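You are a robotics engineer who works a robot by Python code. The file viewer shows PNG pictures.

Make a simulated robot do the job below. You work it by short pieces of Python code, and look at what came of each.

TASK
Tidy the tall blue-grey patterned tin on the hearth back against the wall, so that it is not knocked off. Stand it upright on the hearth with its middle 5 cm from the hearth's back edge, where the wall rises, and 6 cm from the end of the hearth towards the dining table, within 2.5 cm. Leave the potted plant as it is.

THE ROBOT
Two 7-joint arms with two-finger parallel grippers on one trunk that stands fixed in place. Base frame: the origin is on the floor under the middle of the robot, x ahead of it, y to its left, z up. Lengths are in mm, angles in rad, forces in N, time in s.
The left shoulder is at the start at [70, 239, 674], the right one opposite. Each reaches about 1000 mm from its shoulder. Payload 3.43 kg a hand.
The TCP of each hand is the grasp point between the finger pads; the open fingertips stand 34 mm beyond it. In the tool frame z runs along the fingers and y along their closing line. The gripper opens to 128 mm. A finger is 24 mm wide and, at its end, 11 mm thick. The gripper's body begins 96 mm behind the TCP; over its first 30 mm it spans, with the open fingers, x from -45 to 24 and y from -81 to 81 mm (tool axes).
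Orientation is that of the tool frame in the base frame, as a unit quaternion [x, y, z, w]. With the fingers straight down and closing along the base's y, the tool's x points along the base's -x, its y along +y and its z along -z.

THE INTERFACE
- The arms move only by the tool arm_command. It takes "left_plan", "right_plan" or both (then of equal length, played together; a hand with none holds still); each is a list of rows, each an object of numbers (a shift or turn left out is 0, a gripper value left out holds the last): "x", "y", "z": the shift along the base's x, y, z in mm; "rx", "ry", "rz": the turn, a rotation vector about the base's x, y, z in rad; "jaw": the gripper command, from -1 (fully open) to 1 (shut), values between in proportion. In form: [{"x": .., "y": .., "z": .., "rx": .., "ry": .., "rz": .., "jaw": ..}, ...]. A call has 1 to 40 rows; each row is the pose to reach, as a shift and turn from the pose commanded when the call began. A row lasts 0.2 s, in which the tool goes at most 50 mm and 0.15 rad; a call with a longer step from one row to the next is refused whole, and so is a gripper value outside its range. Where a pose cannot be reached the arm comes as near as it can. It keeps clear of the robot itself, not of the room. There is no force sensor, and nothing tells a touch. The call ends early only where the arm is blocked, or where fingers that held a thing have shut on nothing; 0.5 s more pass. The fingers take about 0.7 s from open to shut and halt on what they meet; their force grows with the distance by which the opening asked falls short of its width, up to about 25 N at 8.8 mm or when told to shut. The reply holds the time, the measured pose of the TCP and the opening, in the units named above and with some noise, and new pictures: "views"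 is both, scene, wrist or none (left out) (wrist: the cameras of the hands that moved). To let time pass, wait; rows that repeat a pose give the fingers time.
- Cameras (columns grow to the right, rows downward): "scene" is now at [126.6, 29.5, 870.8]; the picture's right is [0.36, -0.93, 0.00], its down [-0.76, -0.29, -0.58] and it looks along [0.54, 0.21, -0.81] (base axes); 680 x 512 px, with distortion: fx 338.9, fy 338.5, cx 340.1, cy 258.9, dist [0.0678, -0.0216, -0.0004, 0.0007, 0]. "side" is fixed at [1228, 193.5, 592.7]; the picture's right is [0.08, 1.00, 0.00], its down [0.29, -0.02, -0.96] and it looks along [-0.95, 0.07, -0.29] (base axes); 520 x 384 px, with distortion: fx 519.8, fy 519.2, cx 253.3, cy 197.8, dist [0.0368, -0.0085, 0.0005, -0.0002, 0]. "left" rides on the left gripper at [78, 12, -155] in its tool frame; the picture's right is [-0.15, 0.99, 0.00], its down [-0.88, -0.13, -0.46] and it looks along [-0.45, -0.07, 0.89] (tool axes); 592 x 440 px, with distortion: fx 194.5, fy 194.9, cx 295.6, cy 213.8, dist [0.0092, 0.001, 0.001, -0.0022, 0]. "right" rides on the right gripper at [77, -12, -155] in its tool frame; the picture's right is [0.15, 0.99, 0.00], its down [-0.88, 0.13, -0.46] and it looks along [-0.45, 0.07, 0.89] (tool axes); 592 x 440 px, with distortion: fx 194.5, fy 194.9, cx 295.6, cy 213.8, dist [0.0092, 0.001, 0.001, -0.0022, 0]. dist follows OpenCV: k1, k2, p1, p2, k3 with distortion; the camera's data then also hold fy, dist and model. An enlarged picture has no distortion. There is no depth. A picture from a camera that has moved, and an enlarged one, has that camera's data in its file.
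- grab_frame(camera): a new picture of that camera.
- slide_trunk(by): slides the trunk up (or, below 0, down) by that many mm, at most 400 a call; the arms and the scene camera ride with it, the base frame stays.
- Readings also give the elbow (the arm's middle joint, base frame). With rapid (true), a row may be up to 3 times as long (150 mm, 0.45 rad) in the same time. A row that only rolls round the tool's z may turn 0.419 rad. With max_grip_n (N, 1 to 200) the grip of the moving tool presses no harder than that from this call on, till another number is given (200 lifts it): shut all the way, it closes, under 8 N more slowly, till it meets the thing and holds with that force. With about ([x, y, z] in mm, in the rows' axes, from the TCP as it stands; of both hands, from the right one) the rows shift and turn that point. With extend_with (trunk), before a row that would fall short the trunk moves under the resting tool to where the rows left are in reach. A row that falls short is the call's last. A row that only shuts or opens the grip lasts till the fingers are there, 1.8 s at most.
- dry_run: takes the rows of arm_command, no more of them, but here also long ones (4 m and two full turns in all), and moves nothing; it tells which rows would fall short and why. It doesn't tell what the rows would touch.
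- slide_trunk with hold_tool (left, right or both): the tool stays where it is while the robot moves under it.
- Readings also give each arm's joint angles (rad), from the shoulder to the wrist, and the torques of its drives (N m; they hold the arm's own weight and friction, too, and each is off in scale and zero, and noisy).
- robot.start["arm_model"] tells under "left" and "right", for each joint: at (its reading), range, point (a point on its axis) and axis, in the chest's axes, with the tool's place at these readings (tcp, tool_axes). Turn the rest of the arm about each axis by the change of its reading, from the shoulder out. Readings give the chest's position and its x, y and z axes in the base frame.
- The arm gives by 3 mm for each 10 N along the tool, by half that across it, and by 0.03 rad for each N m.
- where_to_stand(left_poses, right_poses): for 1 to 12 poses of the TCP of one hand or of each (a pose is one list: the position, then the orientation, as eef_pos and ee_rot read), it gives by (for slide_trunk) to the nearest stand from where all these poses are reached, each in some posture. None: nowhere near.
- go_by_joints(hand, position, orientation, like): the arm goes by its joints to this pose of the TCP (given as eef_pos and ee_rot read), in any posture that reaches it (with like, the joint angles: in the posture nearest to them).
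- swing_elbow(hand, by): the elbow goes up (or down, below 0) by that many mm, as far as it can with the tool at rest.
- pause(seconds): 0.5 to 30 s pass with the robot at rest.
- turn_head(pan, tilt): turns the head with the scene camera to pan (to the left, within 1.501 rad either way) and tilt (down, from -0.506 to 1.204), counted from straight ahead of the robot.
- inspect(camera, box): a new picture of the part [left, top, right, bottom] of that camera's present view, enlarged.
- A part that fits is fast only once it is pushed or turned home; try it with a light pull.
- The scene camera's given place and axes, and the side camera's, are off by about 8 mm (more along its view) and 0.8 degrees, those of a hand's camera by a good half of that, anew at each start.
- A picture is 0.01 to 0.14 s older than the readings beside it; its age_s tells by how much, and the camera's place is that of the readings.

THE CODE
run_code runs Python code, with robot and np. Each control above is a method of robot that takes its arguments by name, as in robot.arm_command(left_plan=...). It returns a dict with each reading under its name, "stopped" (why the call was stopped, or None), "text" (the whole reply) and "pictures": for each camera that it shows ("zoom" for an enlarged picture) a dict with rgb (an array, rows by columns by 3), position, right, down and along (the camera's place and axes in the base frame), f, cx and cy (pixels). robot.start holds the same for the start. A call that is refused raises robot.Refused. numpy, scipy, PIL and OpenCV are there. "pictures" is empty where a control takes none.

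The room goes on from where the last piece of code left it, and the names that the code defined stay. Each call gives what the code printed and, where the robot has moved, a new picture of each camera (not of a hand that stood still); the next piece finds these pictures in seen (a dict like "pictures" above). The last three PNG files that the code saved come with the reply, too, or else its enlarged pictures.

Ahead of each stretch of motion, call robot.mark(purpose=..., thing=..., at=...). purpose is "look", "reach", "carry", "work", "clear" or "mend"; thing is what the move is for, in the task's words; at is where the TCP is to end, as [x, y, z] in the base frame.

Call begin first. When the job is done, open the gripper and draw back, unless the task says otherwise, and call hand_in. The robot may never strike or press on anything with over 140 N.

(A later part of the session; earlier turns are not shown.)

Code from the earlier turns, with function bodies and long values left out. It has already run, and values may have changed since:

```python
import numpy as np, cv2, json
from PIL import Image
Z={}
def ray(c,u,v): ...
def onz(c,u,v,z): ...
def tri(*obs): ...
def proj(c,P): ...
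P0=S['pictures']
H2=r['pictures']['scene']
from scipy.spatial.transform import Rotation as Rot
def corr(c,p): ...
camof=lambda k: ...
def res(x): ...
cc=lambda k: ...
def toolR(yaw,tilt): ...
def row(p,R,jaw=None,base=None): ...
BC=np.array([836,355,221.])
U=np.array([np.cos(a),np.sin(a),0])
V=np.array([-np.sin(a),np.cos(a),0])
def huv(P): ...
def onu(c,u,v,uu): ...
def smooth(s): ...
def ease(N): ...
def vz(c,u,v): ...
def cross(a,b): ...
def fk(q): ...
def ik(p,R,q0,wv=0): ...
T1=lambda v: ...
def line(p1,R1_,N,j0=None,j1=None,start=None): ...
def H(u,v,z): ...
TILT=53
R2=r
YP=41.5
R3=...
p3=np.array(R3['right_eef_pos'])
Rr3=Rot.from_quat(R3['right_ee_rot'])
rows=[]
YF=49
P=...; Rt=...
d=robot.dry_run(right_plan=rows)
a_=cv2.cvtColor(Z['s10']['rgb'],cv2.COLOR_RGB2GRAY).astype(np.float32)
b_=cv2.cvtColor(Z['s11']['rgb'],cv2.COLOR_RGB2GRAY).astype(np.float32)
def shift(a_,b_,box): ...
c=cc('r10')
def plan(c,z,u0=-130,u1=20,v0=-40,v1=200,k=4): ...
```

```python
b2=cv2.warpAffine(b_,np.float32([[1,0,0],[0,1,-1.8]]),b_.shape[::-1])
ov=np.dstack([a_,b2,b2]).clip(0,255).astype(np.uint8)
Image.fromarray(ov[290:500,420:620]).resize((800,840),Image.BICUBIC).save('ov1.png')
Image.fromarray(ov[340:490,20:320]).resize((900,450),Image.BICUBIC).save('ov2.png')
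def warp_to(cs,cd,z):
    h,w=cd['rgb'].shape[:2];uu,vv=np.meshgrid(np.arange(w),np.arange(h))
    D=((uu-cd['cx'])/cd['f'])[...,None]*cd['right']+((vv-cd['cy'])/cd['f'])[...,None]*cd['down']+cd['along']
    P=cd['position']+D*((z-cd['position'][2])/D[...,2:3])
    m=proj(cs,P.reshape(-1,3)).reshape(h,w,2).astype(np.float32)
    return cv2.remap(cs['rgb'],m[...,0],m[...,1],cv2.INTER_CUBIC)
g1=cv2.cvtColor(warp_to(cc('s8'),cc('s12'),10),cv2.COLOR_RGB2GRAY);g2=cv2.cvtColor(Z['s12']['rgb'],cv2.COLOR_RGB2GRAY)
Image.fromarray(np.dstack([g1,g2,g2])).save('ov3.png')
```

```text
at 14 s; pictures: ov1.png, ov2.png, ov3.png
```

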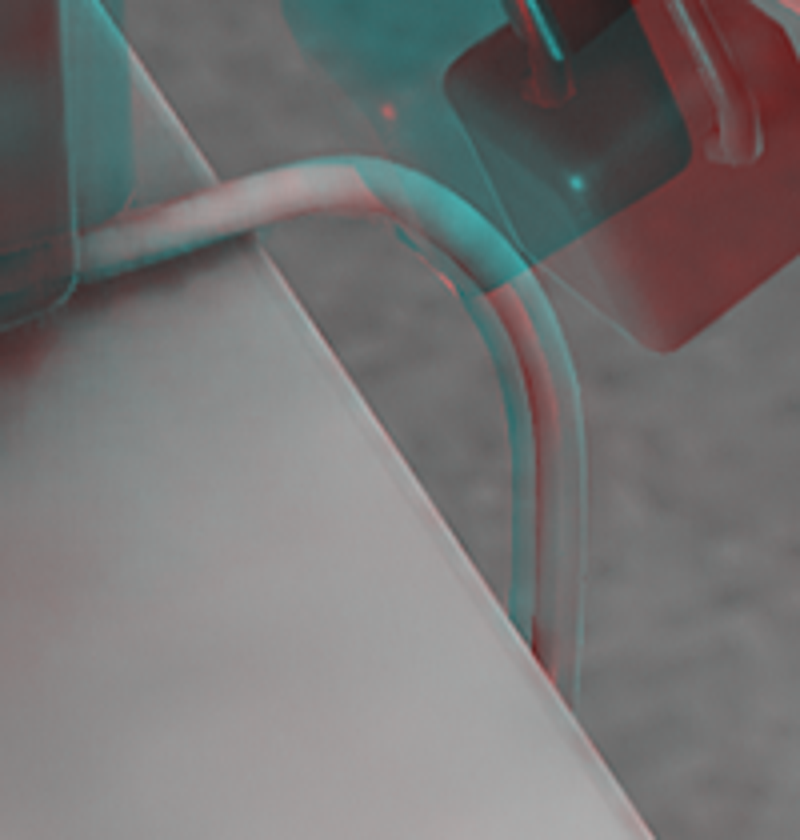

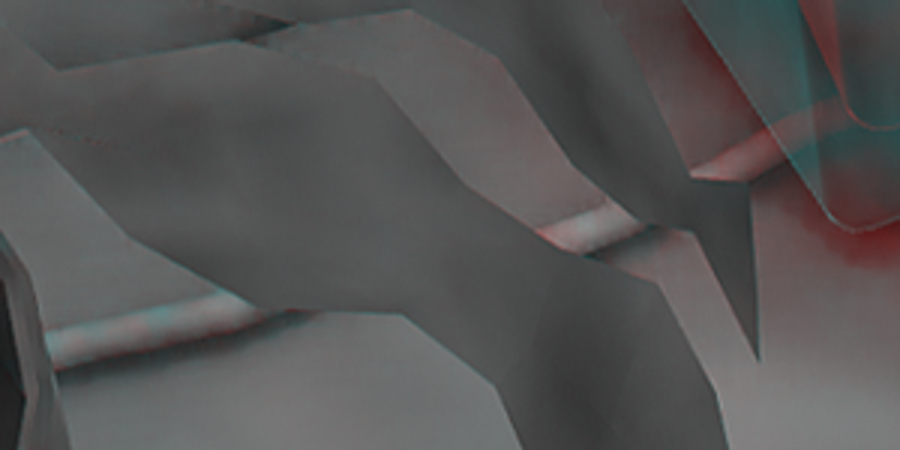

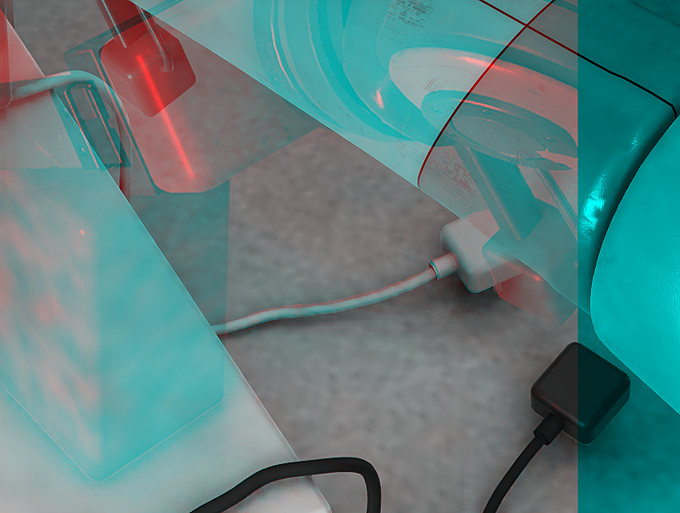

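```python
way=[(-60.5,59.5,359,49),(-63,58,365,49),(-78,54,367,48.5),(-100,51.5,367,48),(-120,51,365.5,47.5),(-129,51,361,47),(-130,51,356,47),(-129,51,353,47),(-124,51.3,352.6,47),(-118,51.8,352.6,47),(-111,52.5,352.6,47),(-104,53.2,352.6,47),(-99,53.8,352.6,47)]
rows=[]
for u,v,z,yaw in way:
    P=H(u,v,z);Rt=toolR(yaw,TILT);rows.append(row(P,Rt))
d=robot.dry_run(right_plan=rows);print(d['text'])
if d['text'].startswith('every'):
    robot.mark(purpose='mend',thing='tall blue-grey patterned tin, off the white lead and flat on the hearth',at=H(-73,57,351.5).tolist())
    r=robot.arm_command(right_plan=rows,views='both');print(r['text']);R5=r
    cur={'p':P.copy(),'R':Rt};print(huv(r['right_eef_pos']),(Rot.from_quat(r['right_ee_rot'])*Rt.inv()).as_rotvec())
    Z['r11']=robot.inspect(camera='right',box=[190,20,430,200])['pictures']['zoom']
    Z['s13']=robot.inspect(camera='scene',box=[250,225,350,325])['pictures']['zoom']
    Image.fromarray(Z['r11']['rgb']).save('a.png');Image.fromarray(Z['s13']['rgb']).save('b.png');Image.fromarray(plan(cc('r11'),224)).save('c.png')
```

```text
every row is in reach
time_s: 17.1
left_eef_pos: [347.2, 388.6, 460.0]
left_ee_rot: [0.0, 1.0, -0.001, -0.001]
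left_grip_width: 128.1
left_joint angles: [0.487, 1.229, -0.218, 2.506, 1.62, -1.984, 1.065]
left_joint torques: [10.33, 12.28, 6.61, 0.36, 0.02, -0.03, 0.07]
left_elbow: [168.3, 640.3, 553.6]
right_eef_pos: [727.8, 324.3, 353.1]
right_ee_rot: [-0.358, 0.821, 0.178, 0.408]
right_grip_width: 69.7
right_joint angles: [1.147, -0.213, -1.395, 1.021, 0.623, -0.73, 0.581]
right_joint torques: [27.71, -7.89, 9.54, 6.39, -0.4, 1.1, 0.16]
right_elbow: [447.8, -115.5, 510.2]
right joints allow a turn about the tool's z of: [1.396, -4.887]
trunk travel left (down, up): [-154.0, 786.0]
chest position: [2.1, 1.0, 679.8]
chest axes: [[1.0, 0.0, -0.0035], [-0.0001, 1.0, -0.0022], [0.0035, 0.0022, 1.0]]
head pan, tilt: [0.3, 0.7]
[-98.7  53.9 353.1] [-0.00176078  0.00184049  0.0021605 ]
at 17 s; pictures: scene, right, side, a.png, b.png, c.png
```

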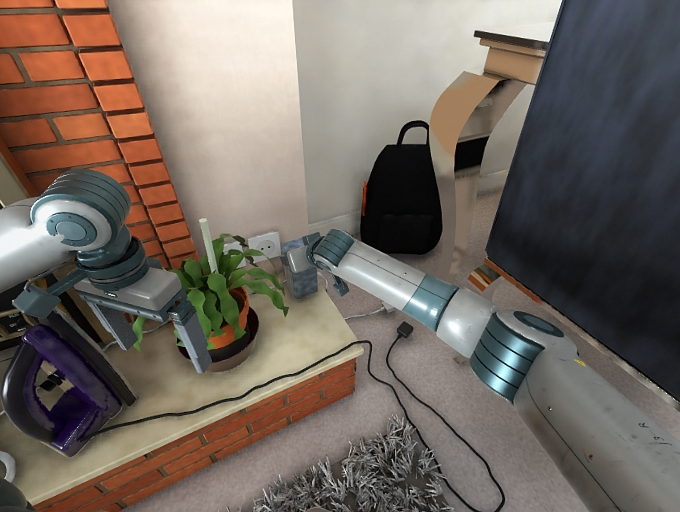

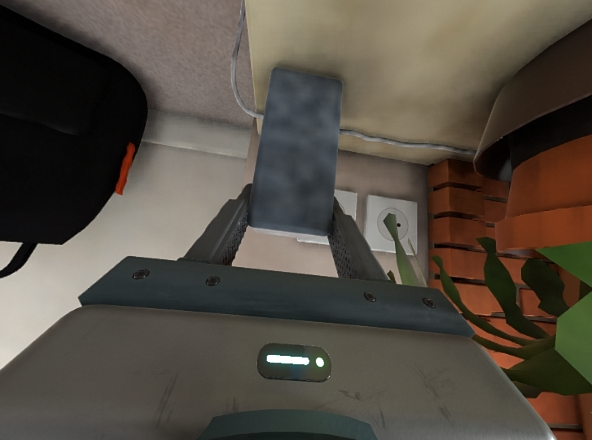

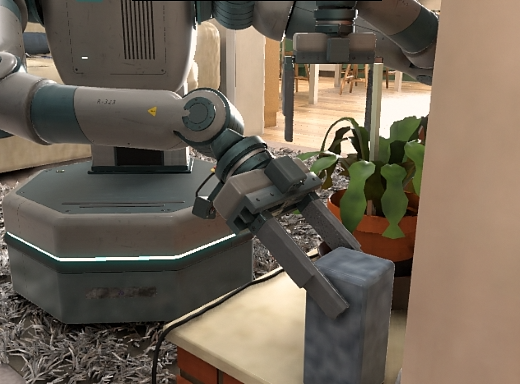

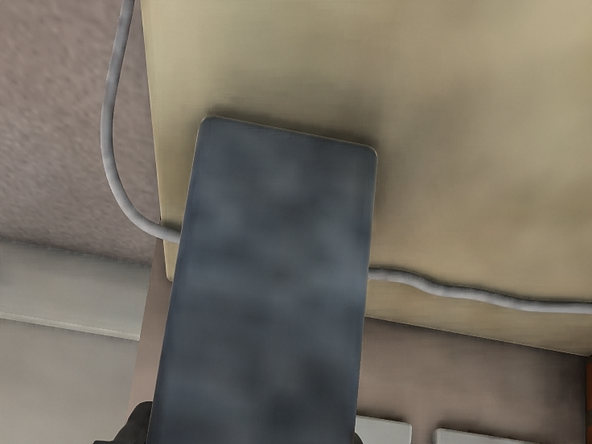

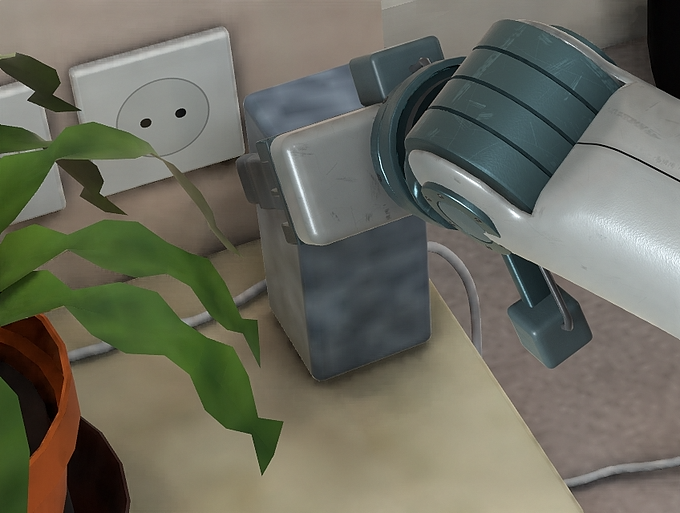

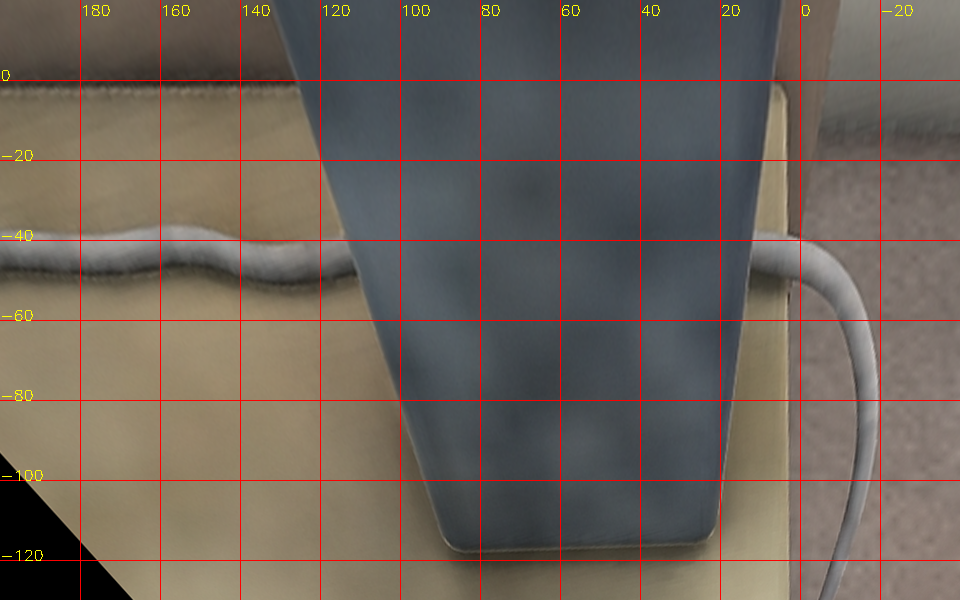

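```python
way=[(-95,54.4,352.6,47),(-89,55.4,352.6,47),(-83,56.4,352.6,47),(-78,57.3,352.6,47),(-75.3,57.8,352.4,47),(-75,57.8,351.2,47)]
rows=[]
for u,v,z,yaw in way:
    P=H(u,v,z);Rt=toolR(yaw,TILT);rows.append(row(P,Rt))
d=robot.dry_run(right_plan=rows);print(d['text'])
if d['text'].startswith('every'):
    robot.mark(purpose='carry',thing='tall blue-grey patterned tin',at=P.tolist())
    r=robot.arm_command(right_plan=rows,views='both');print(r['text']);R6=r
    cur={'p':P.copy(),'R':Rt};print(huv(r['right_eef_pos']),(Rot.from_quat(r['right_ee_rot'])*Rt.inv()).as_rotvec())
    Z['r12']=robot.inspect(camera='right',box=[190,20,430,200])['pictures']['zoom']
    Z['s14']=robot.inspect(camera='scene',box=[250,225,350,325])['pictures']['zoom']
    Image.fromarray(Z['r12']['rgb']).save('a.png');Image.fromarray(Z['s14']['rgb']).save('b.png');Image.fromarray(plan(cc('r12'),221.5)).save('c.png')
```

```text
every row is in reach
time_s: 18.6
left_eef_pos: [347.3, 388.5, 460.1]
left_ee_rot: [0.0, 1.0, -0.001, -0.001]
left_grip_width: 128.1
left_joint angles: [0.487, 1.229, -0.22, 2.506, 1.62, -1.984, 1.065]
left_joint torques: [9.34, 11.99, 6.81, 0.39, -0.03, 0.08, 0.01]
left_elbow: [170.3, 641.9, 554.0]
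right_eef_pos: [741.4, 343.4, 353.0]
right_ee_rot: [-0.357, 0.821, 0.178, 0.409]
right_grip_width: 69.7
right_joint angles: [1.162, -0.29, -1.389, 0.86, 0.684, -0.667, 0.503]
right_joint torques: [27.8, -8.12, 8.39, 5.37, -0.39, 0.98, 0.29]
right_elbow: [442.8, -87.2, 523.7]
right joints allow a turn about the tool's z of: [1.222, -4.189]
trunk travel left (down, up): [-154.0, 786.0]
chest position: [2.0, 1.0, 679.8]
chest axes: [[1.0, 0.0, -0.0032], [0.0, 1.0, -0.0023], [0.0032, 0.0023, 1.0]]
head pan, tilt: [0.3, 0.7]
[-75.6  58.  353. ] [-0.00022895  0.00055511  0.00016358]
at 19 s; pictures: scene, right, side, a.png, b.png, c.png
```

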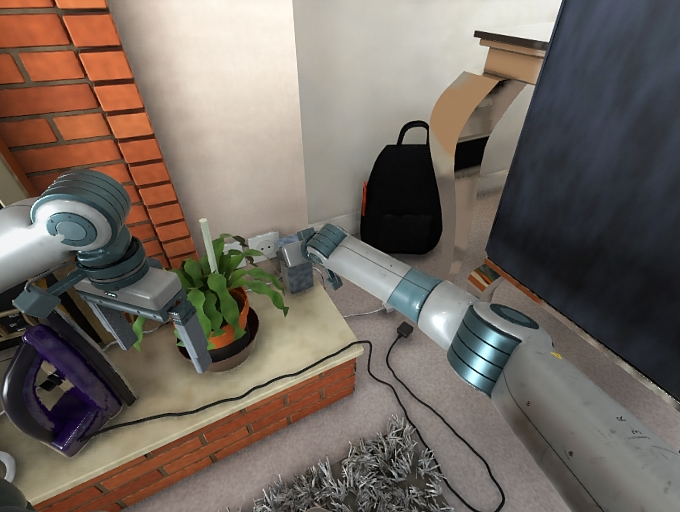

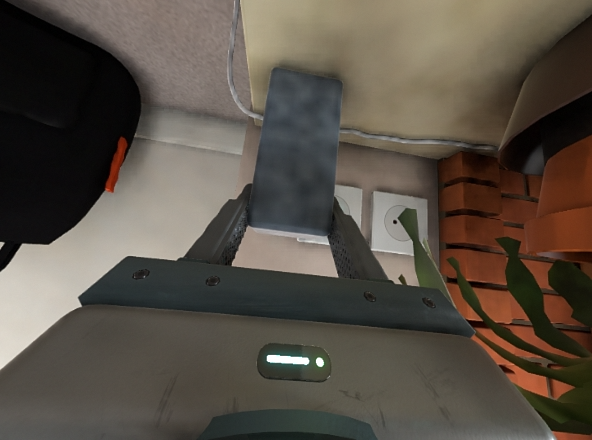

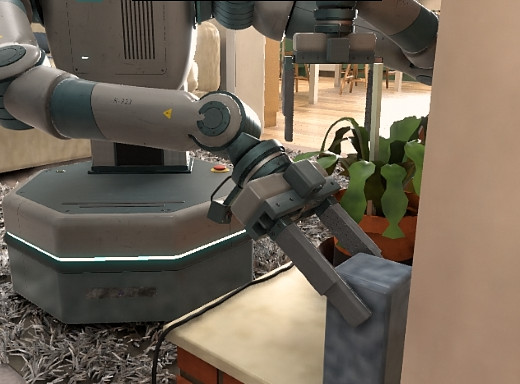

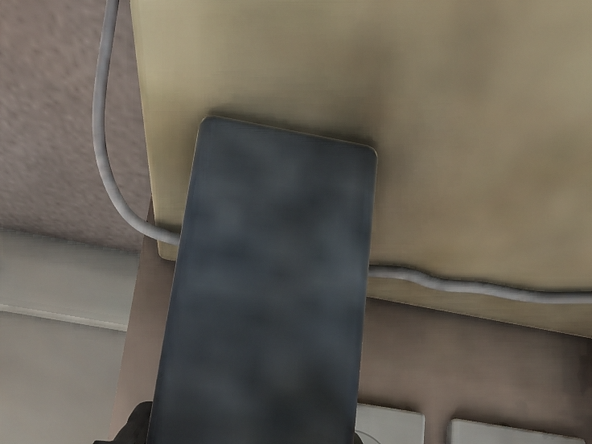

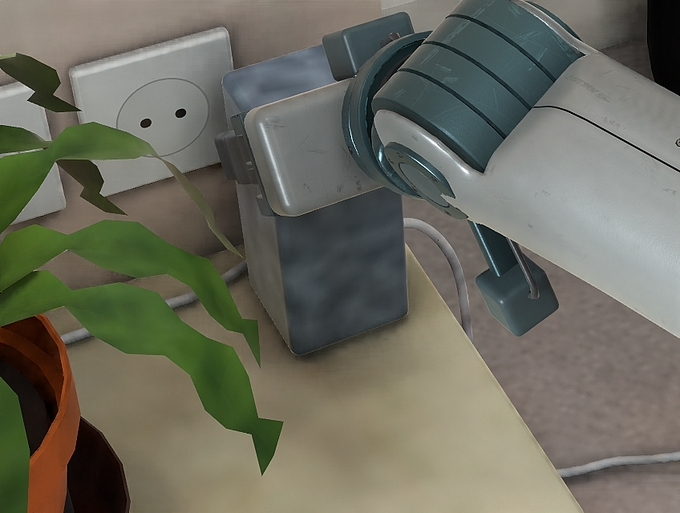

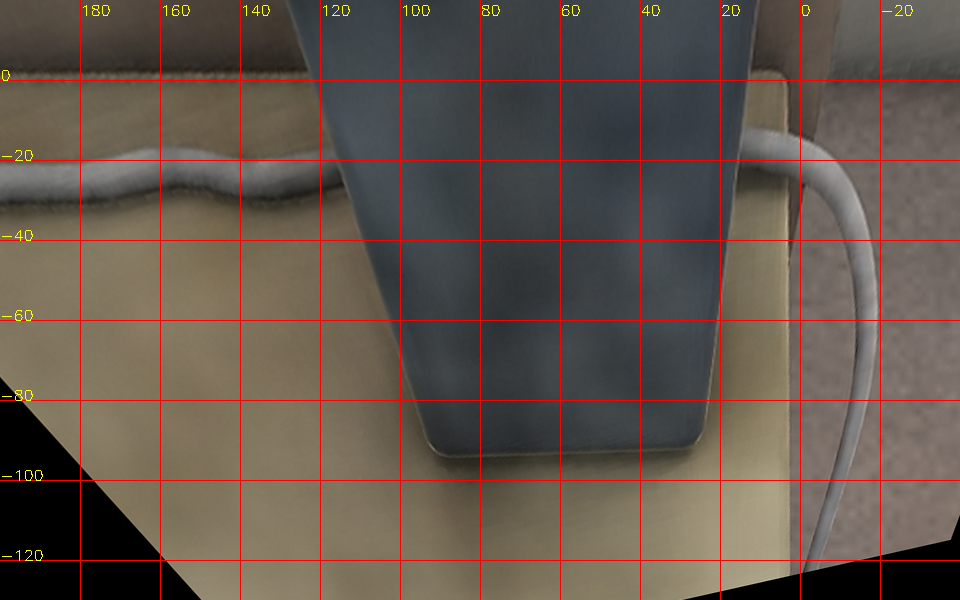

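```python
Af=np.array([np.cos(np.radians(47)),np.sin(np.radians(47)),0]);p0=cur['p'].copy();Rt=cur['R']
rows=[row(p0,Rt,-0.3)]
for back,up,dv,j in [(3,6,0,-.3),(12,21,0,-.3),(27,43,0,-.3),(46,66,-2,-.3),(69,88,-11,-.4),(92,105,-22,-.7),(110,116,-30,-1),(118,120,-33,-1)]:
    P=p0-back*Af+dv*V+[0,0,up];rows.append(row(P,Rt,j))
d=robot.dry_run(right_plan=rows);print(d['text'])
if d['text'].startswith('every'):
    robot.mark(purpose='clear',thing='tall blue-grey patterned tin',at=P.tolist())
    r=robot.arm_command(right_plan=rows,views='both');print(r['text']);R7=r
    cur={'p':P.copy(),'R':Rt}
    Z['r13']=robot.inspect(camera='right',box=[230,20,450,190])['pictures']['zoom']
    Z['s15']=robot.inspect(camera='scene',box=[250,225,350,325])['pictures']['zoom']
    Z['d10']=robot.inspect(camera='side',box=[220,130,460,384])['pictures']['zoom']
```

```text
every row is in reach
time_s: 21.1
left_eef_pos: [347.5, 388.4, 460.0]
left_ee_rot: [0.0, 1.0, -0.001, -0.001]
left_grip_width: 128.1
left_joint angles: [0.483, 1.23, -0.216, 2.505, 1.618, -1.983, 1.063]
left_joint torques: [9.29, 13.79, 6.64, 0.47, 0.02, -0.02, 0.08]
left_elbow: [168.8, 642.2, 556.5]
right_eef_pos: [683.3, 234.1, 470.3]
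right_ee_rot: [-0.358, 0.82, 0.177, 0.41]
right_grip_width: 128.2
right_joint angles: [1.258, 0.051, -1.33, 1.569, 0.674, -1.037, 0.724]
right_joint torques: [28.27, -3.63, 10.93, 4.45, -0.49, 0.53, 0.22]
right_elbow: [482.9, -229.5, 548.3]
right joints allow a turn about the tool's z of: [2.269, -5.585]
trunk travel left (down, up): [-154.0, 786.0]
chest position: [2.1, 0.6, 679.8]
chest axes: [[1.0, -0.0001, -0.0034], [0.0001, 1.0, -0.0017], [0.0034, 0.0017, 1.0]]
head pan, tilt: [0.3, 0.7]
at 21 s; pictures: scene, right, side, 088_zoom.png, 089_zoom.png, 090_zoom.png
```

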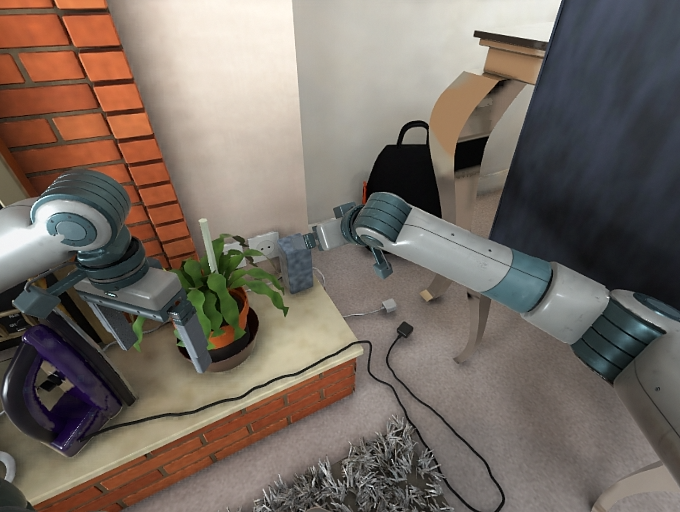

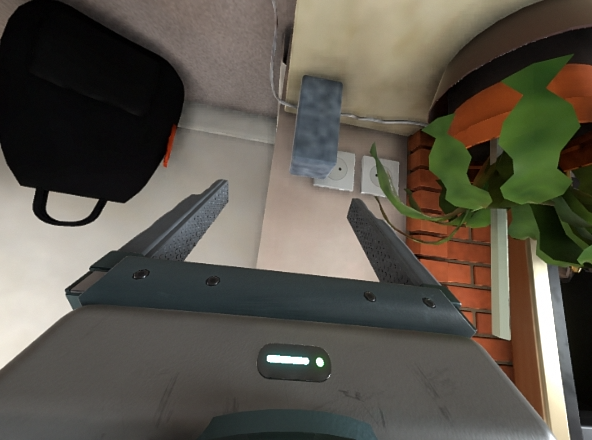

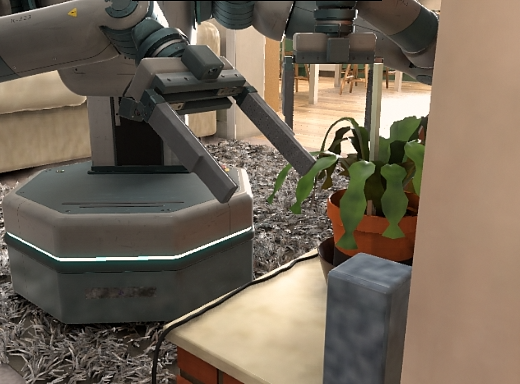

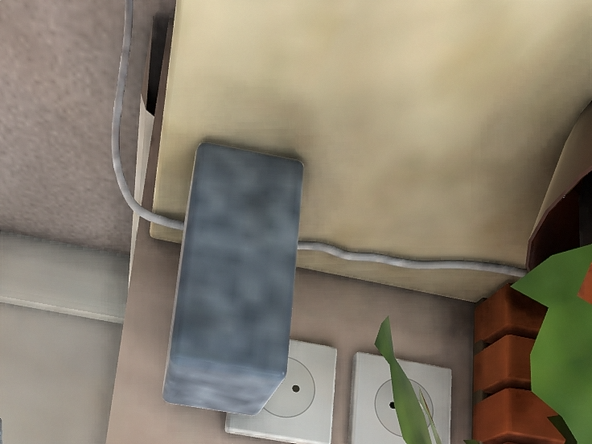

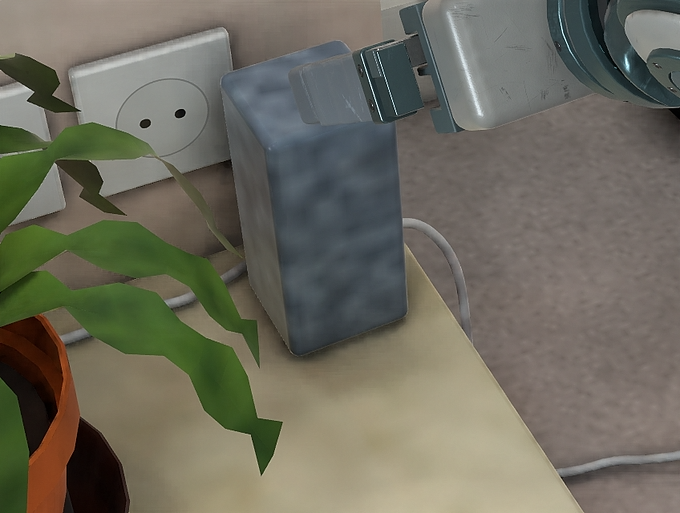

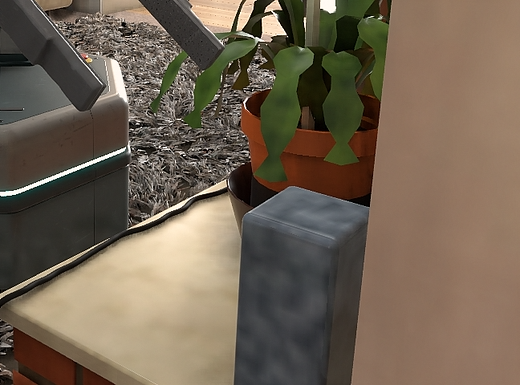

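```python
c=cc('r13')
cor=huv(onz(c,149,236,221));print('corner',cor,'back',huv(onz(c,300,267,221)),'end',huv(onz(c,176,3,221)))
top=[huv(onz(c,*p,369)) for p in [(169,358),(288,375),(259,416),(162,401)]];print(top);m=np.mean(top,0);print('middle from back, end',cor[0]-m[0],m[1]-cor[1])
print('foot',huv(onz(c,199,141,222)),huv(onz(c,305,161,222)))
c=cc('s15');print('foot (head)',huv(onz(c,293,357,222)),huv(onz(c,409,318,222)),'top',[huv(onz(c,*p,369)) for p in [(220,75),(343,39),(268,150)]])
now=robot.grab_frame(camera='side')['pictures']['side']
g=lambda im:cv2.cvtColor(im,cv2.COLOR_RGB2GRAY).astype(np.float32)
print('plant shift px',shift(g(P0['side']['rgb']),g(now['rgb']),(335,150,410,245)))
now=robot.grab_frame(camera='scene')['pictures']['scene']
for n,b in {'plant':(205,250,265,350),'iron':(10,330,120,440),'white plug':(378,295,402,316),'chair edge':(520,10,570,90)}.items():print(n,shift(g(H2['rgb']),g(now['rgb']),b))
```

```text
corner [  3.8   0.1 221. ] back [  4.  125.6 221. ] end [-161.2   -0.8  221. ]
[array([-96.,  22., 369.]), array([-100.8,   89.5,  369. ]), array([-32.9,  93.2, 369. ]), array([-30.9,  25.2, 369. ])]
middle from back, end 68.95 57.37499999999999
foot [-91.4  23.4 222. ] [-94.4  90.7 222. ]
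foot (head) [-92.3  91.4 222. ] [-92.7  23.9 222. ] top [array([-28.8,  93. , 369. ]), array([-27.4,  25.5, 369. ]), array([-96.8,  91.5, 369. ])]
plant shift px (array([0.02, 0.01]), 0.997)
plant (array([-0.04, -0.05]), 0.992)
iron (array([-0.07,  0.03]), 0.994)
white plug (array([-0.38, -0.23]), 0.947)
chair edge (array([ 0.14, -0.23]), 0.983)
at 21 s; pictures: none, as the robot has not moved
```

Request:
hand_in()

```text
Handed in.
```

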